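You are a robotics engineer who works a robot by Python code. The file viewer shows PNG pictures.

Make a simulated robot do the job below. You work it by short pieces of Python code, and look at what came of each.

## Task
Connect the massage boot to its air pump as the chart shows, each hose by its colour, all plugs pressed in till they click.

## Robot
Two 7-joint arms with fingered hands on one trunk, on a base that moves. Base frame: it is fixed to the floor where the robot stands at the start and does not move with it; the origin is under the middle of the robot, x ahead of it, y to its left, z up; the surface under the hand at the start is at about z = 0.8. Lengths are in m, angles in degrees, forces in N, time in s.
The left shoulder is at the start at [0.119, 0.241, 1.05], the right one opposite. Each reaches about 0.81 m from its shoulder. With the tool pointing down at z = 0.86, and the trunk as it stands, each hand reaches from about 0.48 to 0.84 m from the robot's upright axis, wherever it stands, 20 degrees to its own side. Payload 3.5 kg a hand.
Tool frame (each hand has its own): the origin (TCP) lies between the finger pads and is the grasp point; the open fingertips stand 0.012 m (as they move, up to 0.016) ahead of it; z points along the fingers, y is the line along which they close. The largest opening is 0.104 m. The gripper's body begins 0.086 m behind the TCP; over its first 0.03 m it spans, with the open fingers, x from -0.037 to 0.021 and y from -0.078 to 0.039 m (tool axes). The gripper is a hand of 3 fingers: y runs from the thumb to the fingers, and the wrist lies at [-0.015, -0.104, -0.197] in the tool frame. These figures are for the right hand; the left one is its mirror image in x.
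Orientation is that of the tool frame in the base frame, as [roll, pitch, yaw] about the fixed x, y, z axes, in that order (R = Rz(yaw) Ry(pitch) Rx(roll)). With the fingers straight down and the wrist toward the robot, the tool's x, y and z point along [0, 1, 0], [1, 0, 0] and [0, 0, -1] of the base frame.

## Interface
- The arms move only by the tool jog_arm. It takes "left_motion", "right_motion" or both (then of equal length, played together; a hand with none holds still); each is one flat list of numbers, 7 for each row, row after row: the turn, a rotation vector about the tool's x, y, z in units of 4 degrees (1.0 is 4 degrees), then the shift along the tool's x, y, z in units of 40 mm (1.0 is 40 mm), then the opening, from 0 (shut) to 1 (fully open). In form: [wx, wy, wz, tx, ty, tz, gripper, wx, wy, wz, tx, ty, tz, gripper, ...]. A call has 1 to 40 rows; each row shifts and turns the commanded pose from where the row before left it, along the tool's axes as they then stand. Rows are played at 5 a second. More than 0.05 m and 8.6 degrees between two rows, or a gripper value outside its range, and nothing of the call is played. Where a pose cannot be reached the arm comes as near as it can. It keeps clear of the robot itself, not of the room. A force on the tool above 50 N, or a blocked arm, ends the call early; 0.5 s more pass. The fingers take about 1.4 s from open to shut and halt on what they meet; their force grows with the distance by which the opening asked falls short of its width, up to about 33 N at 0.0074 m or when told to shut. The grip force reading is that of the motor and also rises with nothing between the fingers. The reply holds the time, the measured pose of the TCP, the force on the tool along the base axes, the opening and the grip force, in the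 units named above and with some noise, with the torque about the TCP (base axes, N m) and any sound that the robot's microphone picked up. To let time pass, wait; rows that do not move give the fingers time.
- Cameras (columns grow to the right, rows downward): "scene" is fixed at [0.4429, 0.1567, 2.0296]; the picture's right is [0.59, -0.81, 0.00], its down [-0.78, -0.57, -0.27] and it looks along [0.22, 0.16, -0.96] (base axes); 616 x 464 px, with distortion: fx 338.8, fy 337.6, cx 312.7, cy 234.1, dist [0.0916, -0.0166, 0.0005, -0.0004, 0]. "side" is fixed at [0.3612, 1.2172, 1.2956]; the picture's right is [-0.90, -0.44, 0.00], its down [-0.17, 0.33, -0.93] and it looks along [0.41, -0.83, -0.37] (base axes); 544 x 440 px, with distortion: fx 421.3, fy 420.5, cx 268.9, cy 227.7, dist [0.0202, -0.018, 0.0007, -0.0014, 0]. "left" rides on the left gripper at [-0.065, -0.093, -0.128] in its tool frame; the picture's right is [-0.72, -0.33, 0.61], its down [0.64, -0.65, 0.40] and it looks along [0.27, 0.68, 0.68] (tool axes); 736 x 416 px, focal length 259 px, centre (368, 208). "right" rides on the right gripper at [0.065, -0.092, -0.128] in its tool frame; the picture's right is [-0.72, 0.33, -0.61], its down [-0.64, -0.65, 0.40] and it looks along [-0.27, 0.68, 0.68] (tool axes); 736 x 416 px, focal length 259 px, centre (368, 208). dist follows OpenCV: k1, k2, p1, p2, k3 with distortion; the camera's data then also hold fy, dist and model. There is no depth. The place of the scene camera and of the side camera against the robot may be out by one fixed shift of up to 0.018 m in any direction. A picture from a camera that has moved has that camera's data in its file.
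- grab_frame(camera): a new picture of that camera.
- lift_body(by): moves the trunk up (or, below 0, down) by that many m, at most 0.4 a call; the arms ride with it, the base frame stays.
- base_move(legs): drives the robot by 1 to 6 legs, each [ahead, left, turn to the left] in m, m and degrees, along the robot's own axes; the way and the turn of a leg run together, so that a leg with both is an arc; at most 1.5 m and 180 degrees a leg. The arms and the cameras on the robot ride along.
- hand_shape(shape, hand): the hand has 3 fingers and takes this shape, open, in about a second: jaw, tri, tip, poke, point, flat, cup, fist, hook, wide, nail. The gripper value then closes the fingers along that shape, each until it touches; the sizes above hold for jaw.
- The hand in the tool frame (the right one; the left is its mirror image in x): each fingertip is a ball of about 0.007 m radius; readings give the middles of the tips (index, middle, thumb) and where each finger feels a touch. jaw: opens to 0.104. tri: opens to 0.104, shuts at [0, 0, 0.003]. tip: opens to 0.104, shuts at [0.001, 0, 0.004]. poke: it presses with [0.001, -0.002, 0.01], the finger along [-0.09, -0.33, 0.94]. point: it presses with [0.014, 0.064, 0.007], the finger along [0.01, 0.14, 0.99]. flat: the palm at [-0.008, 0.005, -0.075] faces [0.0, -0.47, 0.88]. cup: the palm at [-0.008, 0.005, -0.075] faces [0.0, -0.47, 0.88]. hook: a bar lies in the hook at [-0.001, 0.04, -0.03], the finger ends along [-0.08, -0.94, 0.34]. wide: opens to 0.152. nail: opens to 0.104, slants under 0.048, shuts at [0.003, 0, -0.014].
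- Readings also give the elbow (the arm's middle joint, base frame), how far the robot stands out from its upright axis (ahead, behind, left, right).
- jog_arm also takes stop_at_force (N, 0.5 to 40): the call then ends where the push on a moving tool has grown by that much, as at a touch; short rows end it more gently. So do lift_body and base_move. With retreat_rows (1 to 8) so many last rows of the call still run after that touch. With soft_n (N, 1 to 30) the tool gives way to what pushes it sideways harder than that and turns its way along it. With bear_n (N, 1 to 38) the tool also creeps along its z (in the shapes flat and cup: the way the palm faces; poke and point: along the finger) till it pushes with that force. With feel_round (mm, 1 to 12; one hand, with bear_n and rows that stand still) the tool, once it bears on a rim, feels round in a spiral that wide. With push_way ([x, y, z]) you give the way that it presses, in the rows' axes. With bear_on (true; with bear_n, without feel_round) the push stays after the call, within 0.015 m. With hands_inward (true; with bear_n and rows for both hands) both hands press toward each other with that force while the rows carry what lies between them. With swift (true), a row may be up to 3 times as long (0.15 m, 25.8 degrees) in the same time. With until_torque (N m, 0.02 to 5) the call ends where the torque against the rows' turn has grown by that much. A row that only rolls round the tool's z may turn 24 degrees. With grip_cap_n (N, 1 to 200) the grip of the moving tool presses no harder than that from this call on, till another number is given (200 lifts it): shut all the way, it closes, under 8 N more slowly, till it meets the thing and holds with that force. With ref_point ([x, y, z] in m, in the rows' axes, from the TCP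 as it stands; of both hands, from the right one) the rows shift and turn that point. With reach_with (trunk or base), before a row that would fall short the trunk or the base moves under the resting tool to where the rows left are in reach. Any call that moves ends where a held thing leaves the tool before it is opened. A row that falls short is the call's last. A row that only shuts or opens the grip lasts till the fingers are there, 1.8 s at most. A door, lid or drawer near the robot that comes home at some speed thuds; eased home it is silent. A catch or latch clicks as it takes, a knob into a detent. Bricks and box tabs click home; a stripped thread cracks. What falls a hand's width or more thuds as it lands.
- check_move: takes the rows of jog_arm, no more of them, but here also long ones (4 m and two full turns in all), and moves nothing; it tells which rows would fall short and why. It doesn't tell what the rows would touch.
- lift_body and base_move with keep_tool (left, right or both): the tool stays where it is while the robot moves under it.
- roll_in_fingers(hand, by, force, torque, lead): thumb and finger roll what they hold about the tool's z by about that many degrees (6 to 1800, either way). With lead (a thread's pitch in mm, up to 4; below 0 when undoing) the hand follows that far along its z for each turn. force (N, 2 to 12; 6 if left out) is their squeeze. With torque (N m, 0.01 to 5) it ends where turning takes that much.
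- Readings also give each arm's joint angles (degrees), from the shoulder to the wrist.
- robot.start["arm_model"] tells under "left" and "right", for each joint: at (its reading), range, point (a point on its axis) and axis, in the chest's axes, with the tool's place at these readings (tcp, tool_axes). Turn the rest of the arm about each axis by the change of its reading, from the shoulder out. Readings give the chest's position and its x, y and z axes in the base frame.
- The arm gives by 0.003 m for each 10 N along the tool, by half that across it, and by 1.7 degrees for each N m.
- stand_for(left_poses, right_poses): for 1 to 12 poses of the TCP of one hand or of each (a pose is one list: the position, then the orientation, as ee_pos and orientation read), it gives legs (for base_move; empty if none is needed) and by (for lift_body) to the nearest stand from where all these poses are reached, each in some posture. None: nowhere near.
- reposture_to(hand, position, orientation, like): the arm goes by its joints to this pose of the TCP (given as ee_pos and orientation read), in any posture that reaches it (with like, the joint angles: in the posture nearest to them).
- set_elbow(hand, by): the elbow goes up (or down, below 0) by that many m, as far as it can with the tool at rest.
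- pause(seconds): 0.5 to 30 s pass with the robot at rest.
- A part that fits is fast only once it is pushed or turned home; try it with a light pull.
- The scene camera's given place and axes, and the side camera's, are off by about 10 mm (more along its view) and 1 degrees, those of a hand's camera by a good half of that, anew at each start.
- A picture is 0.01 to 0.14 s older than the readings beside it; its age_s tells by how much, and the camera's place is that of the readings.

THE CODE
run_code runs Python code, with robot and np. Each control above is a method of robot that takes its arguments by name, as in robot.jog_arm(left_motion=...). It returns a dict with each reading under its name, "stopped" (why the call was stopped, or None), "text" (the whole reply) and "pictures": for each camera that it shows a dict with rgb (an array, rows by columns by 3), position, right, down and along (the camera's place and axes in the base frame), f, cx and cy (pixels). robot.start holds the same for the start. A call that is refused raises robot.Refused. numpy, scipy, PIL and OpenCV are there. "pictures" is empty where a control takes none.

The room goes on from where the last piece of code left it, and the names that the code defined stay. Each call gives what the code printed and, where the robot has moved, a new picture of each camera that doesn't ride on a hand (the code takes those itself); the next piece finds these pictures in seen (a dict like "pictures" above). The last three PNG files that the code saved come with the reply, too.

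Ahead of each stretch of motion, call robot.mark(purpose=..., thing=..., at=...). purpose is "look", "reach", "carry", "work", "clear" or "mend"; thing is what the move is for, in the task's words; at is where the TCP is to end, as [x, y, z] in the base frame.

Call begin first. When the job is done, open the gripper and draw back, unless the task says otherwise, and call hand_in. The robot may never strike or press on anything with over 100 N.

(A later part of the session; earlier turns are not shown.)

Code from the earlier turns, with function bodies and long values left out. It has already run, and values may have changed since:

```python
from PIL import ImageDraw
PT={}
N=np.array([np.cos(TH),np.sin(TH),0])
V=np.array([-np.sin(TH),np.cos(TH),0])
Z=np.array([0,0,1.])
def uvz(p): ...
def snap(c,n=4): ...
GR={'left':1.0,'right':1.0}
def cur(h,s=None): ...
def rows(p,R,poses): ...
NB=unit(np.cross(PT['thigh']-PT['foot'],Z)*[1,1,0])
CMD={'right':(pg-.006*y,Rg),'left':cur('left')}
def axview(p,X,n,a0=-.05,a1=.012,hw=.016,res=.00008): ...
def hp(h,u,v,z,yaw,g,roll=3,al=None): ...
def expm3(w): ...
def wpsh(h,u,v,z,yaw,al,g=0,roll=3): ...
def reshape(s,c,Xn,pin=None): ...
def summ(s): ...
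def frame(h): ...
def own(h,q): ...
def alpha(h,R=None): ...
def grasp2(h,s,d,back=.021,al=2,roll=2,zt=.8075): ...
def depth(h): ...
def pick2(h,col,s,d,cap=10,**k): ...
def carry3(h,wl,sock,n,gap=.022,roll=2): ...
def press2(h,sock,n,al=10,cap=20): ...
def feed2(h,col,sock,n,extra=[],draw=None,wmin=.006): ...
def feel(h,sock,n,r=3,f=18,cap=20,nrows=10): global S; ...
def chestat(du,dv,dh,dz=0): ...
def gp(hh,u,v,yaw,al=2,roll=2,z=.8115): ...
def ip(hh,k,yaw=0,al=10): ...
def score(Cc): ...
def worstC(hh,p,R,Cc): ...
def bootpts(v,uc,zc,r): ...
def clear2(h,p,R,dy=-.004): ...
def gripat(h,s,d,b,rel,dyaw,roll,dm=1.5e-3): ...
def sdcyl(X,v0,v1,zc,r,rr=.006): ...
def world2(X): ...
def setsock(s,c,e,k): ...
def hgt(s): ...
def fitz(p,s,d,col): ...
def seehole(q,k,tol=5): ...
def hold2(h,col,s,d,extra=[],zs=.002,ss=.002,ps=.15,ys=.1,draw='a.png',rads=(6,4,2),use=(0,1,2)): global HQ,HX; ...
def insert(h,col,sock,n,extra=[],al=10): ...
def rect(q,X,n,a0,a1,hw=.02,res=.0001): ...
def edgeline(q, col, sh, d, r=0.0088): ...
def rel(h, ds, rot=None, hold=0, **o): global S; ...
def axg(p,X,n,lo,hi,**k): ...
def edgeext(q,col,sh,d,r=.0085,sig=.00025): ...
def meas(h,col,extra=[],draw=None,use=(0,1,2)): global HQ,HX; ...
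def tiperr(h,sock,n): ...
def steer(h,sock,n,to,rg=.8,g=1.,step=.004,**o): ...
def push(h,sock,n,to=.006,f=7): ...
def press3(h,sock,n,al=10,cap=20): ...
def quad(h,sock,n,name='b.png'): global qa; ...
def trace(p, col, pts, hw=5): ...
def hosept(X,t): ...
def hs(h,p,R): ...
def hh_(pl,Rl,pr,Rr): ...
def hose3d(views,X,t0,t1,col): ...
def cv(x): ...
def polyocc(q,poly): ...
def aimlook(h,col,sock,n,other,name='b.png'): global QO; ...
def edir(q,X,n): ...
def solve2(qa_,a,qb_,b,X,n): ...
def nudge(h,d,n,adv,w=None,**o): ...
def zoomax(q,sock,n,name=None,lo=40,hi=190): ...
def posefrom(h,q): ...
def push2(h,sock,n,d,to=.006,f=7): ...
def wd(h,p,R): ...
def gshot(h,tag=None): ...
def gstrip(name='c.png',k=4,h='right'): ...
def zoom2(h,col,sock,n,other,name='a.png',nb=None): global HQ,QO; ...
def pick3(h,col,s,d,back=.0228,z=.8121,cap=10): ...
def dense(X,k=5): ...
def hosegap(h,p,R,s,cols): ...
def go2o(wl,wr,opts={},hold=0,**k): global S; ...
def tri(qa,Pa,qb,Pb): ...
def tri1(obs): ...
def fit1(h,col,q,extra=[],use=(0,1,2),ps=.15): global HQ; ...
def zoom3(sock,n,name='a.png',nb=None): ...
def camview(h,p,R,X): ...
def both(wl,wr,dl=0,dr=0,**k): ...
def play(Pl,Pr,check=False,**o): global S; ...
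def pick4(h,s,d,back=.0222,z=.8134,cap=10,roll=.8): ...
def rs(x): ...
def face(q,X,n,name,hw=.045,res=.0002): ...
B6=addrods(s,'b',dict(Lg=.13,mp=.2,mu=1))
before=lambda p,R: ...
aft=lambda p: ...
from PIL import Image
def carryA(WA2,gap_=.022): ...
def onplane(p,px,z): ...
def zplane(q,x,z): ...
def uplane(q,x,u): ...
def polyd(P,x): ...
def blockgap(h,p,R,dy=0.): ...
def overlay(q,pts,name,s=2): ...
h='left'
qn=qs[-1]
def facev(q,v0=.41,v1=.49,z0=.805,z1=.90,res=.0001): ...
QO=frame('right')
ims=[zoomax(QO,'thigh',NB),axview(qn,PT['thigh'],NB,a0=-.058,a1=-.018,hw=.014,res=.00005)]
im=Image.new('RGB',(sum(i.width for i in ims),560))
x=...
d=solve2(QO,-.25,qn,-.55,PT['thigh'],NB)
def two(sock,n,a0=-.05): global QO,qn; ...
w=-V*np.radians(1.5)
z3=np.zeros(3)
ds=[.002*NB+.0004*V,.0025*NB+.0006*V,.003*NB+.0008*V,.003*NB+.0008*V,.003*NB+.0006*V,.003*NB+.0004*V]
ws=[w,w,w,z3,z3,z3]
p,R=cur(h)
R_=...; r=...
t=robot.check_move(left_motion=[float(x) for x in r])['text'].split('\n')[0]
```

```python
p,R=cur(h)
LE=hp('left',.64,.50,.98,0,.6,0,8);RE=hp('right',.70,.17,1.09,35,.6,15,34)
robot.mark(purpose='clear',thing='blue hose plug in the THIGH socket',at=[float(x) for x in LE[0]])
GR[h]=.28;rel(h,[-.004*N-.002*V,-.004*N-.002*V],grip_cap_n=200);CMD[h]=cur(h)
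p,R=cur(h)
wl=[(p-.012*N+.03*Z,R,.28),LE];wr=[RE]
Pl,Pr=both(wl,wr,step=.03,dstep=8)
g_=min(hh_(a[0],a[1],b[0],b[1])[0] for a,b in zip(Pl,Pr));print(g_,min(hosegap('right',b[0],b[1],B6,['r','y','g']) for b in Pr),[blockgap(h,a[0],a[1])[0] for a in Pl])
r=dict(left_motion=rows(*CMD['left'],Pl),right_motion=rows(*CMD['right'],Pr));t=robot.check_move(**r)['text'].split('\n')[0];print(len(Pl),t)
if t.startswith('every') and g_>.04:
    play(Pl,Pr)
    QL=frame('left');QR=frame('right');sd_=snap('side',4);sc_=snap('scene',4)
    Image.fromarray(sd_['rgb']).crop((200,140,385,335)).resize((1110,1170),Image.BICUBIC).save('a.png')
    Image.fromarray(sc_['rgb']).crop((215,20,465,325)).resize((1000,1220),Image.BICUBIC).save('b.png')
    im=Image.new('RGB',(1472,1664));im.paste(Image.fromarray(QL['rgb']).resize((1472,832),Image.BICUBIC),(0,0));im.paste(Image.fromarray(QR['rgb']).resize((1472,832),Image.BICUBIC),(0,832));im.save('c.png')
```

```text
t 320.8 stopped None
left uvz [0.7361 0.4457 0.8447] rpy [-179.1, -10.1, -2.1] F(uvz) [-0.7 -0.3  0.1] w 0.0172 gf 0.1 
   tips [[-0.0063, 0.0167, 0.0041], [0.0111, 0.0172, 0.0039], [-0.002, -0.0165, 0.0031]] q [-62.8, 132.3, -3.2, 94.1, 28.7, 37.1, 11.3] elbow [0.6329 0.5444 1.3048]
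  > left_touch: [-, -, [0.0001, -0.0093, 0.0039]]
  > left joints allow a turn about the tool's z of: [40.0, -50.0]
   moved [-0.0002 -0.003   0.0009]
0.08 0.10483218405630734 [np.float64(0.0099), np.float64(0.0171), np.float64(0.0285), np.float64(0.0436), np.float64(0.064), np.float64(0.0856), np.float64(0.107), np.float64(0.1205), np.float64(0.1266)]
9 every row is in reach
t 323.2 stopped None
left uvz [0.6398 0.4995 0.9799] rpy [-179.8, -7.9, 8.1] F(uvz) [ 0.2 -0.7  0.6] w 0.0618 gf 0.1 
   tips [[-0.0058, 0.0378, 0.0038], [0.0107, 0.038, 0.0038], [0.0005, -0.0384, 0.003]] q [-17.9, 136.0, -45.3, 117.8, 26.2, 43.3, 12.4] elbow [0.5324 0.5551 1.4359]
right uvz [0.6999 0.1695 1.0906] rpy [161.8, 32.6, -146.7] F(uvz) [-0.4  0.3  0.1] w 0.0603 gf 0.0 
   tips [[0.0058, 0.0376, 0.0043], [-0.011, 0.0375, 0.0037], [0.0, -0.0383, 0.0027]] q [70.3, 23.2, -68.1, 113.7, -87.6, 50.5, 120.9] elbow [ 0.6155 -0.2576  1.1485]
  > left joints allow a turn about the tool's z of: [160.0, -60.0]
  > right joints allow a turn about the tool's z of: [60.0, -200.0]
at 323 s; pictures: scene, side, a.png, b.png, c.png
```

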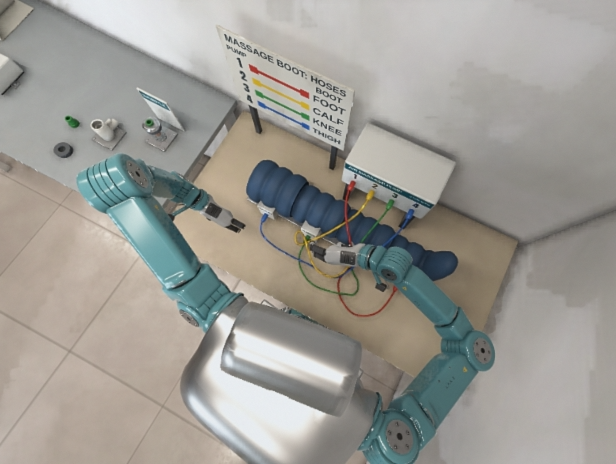

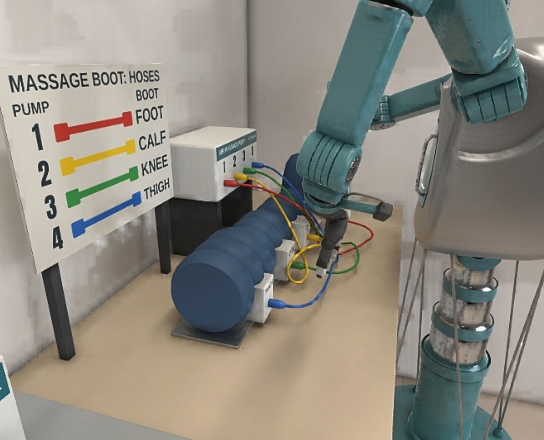

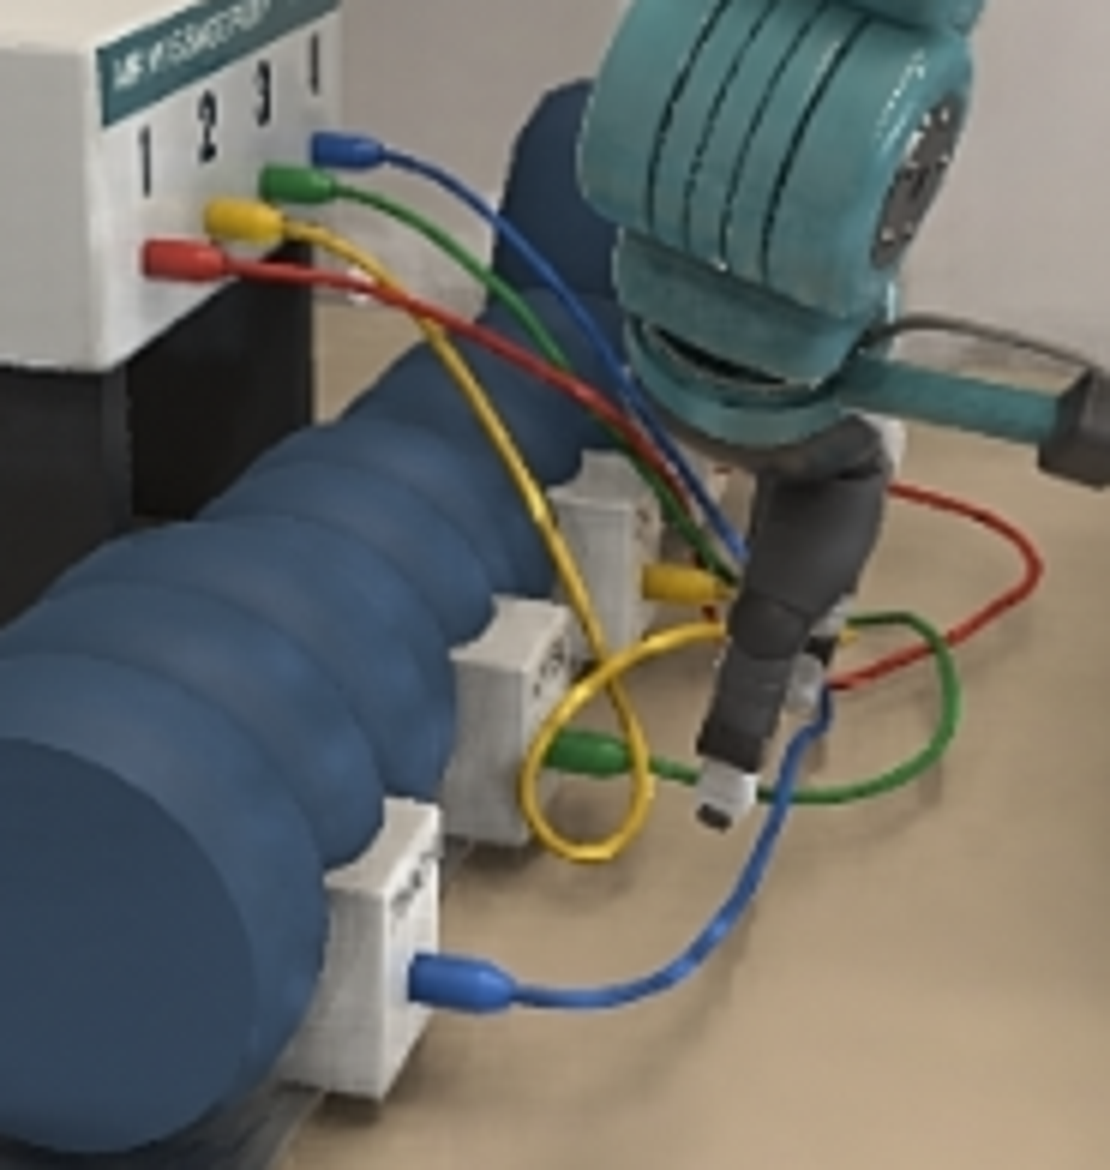

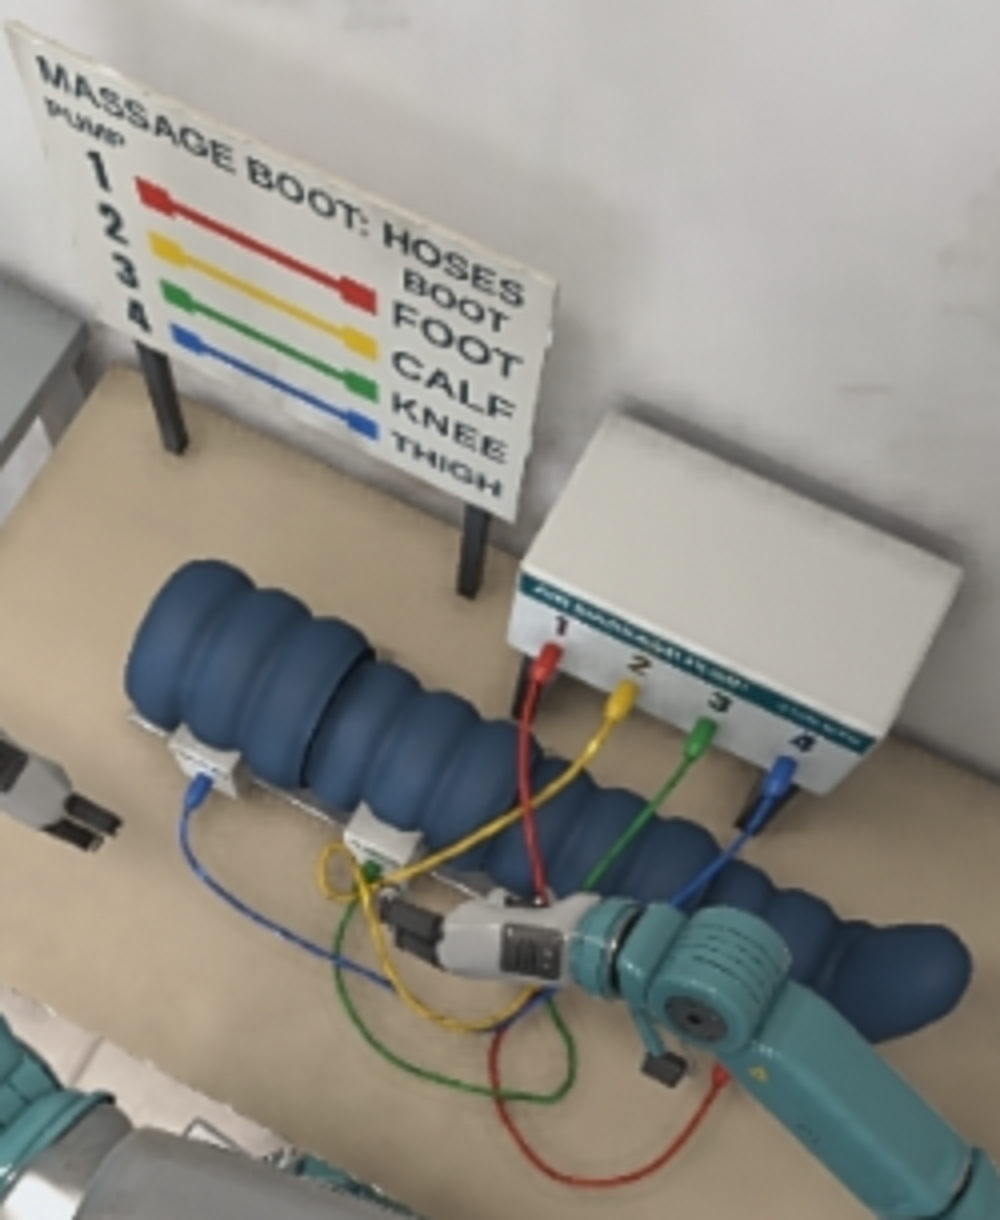

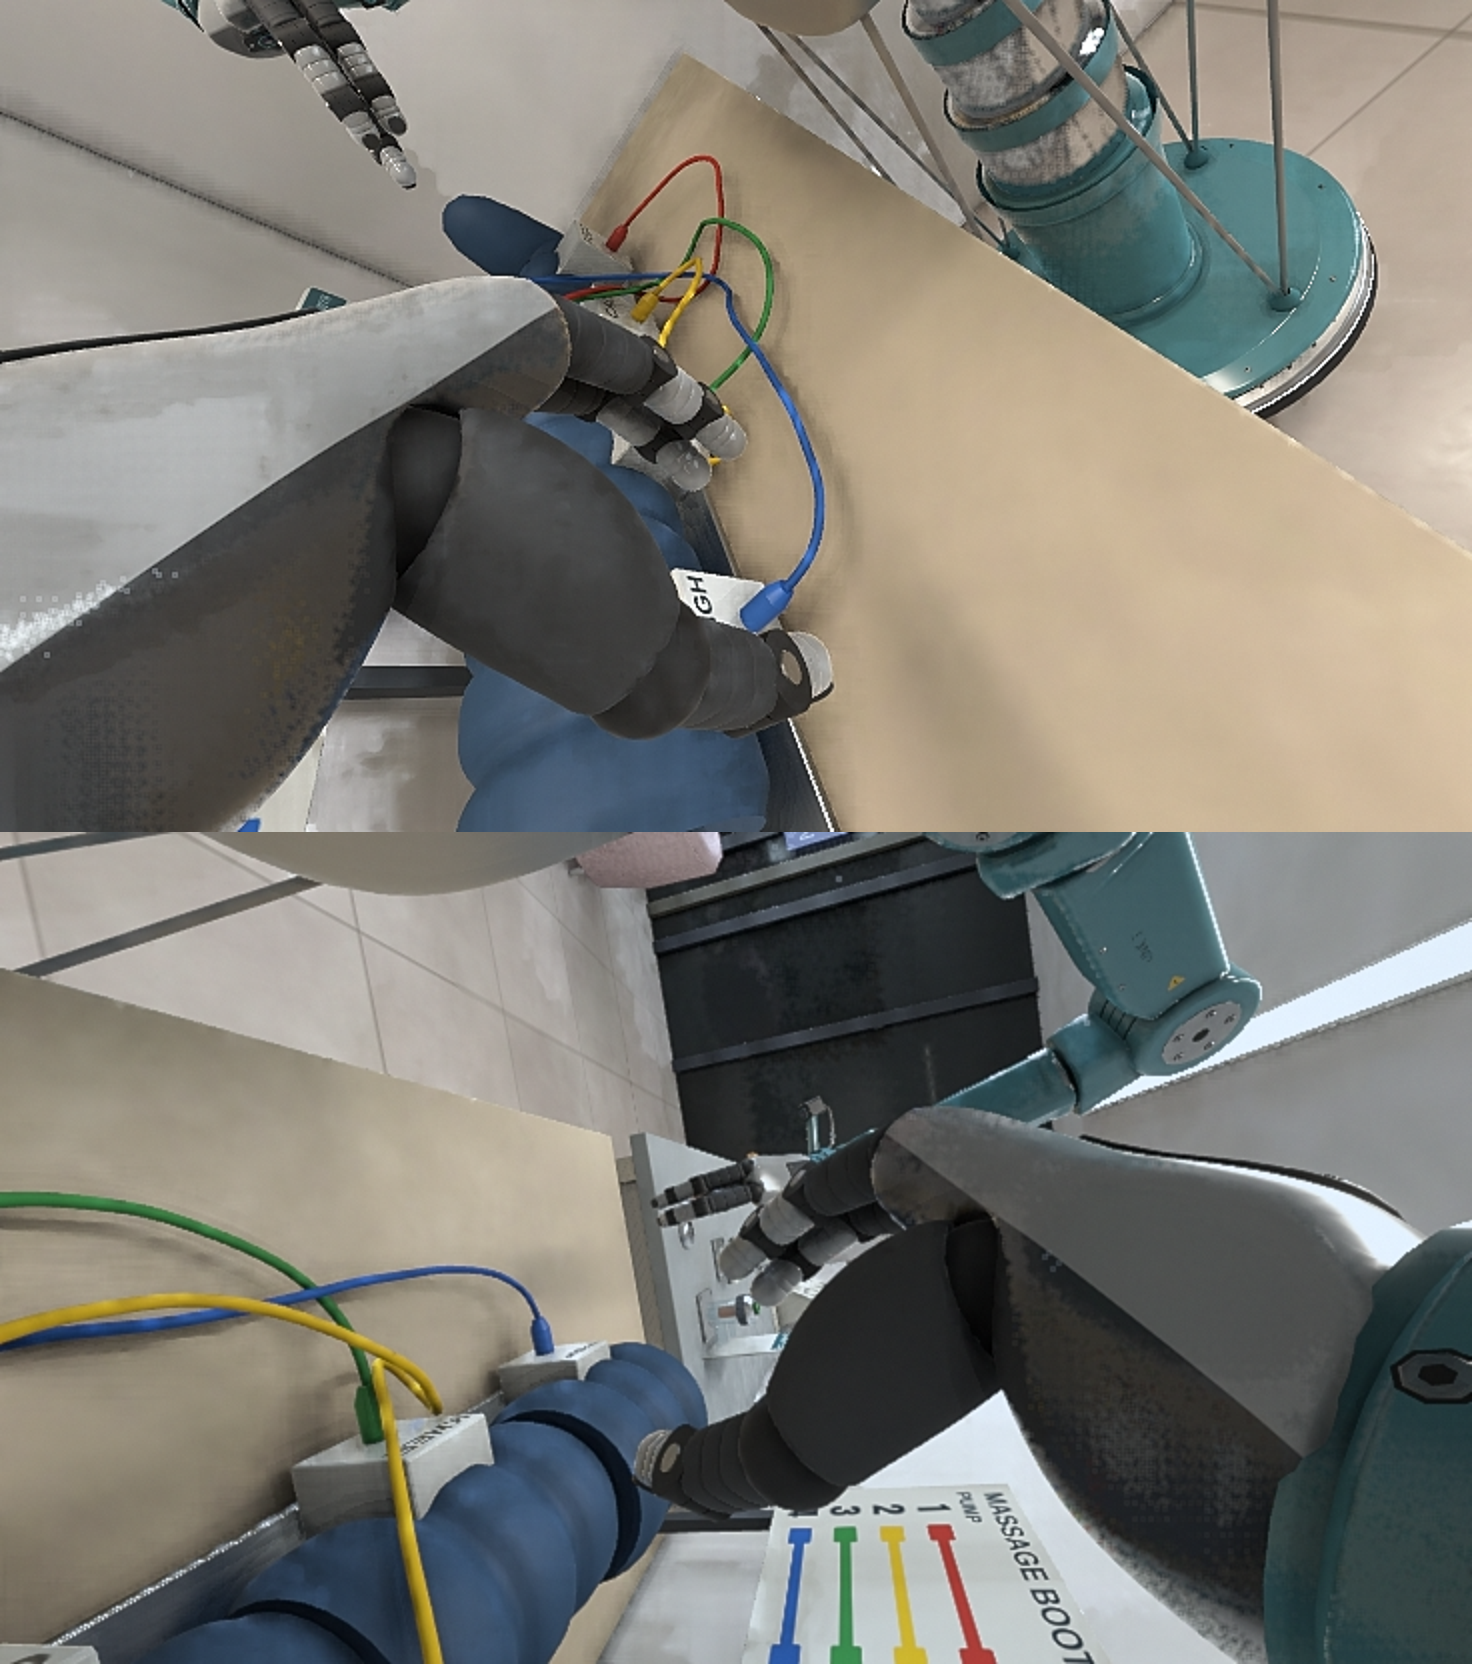

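```python
print(list(PT))
items=[('p1',sd_),('p2',sd_),('p3',sd_),('p4',sd_),('foot',QL),('calf',sd_),('knee',QR),('thigh',QR)]
ims=[]
for k,q in items:
    t=axview(q,PT[k],N,a0=-.05,a1=.012,hw=.016,res=.00013);ImageDraw.Draw(t).text((200,225),k,fill=(255,255,255));ims.append(t)
w_,h_=ims[0].size;im=Image.new('RGB',(w_*4,h_*2))
for i,t in enumerate(ims): im.paste(t,(w_*(i%4),h_*(i//4)))
im.save('a.png')
s0=robot.start['pictures']['scene']['rgb'];im=Image.new('RGB',(1232,464));im.paste(Image.fromarray(s0),(0,0));im.paste(Image.fromarray(sc_['rgb']),(616,0));im.resize((1848,696),Image.BICUBIC).save('b.png')
```

```text
['bAr', 'bAt', 'bBr', 'bBt', 'cBL', 'cBR', 'cTL', 'cTR', 'calf', 'fBL', 'fTL', 'fTR', 'foot', 'gAc', 'gAr', 'gAt', 'gBc', 'gBr', 'kBL', 'kBR', 'kTL', 'kTR', 'knee', 'p1', 'p2', 'p3', 'p4', 'plR', 'rAc', 'rAr', 'rBc', 'thigh', 'yAr', 'yAt', 'yBr', 'yBt']
at 323 s; pictures: a.png, b.png
```

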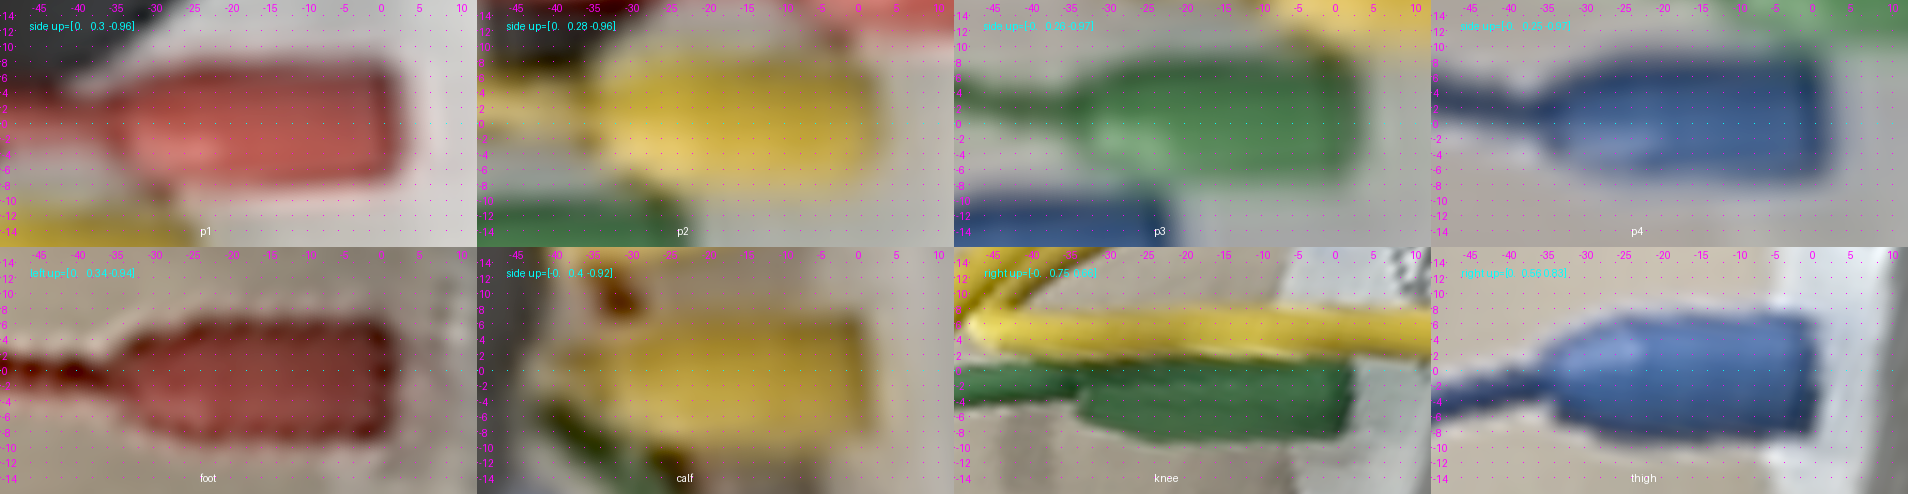

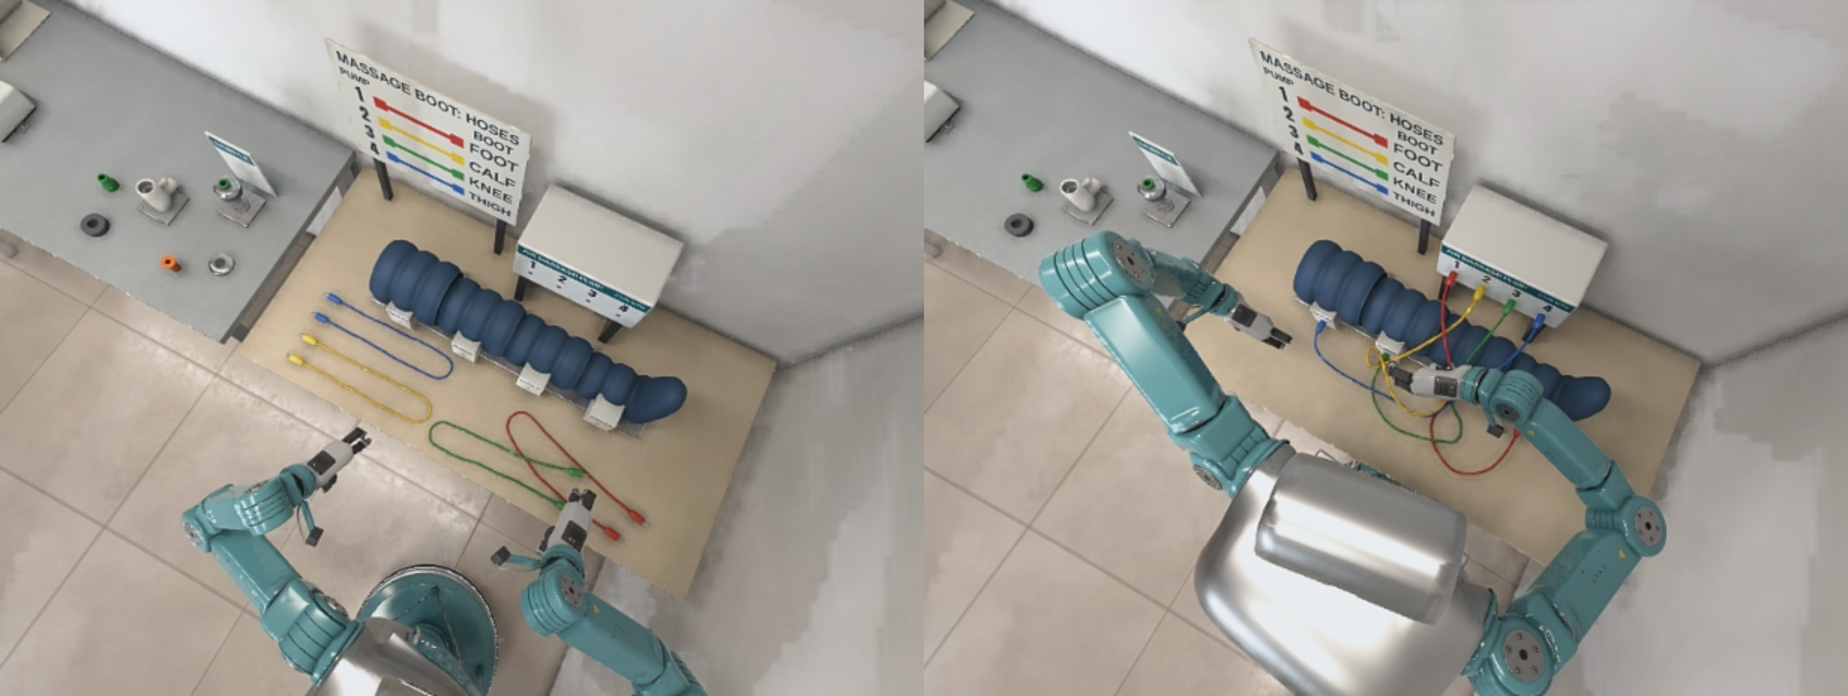

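Request:
hand_in()

```text
Handed in.
```

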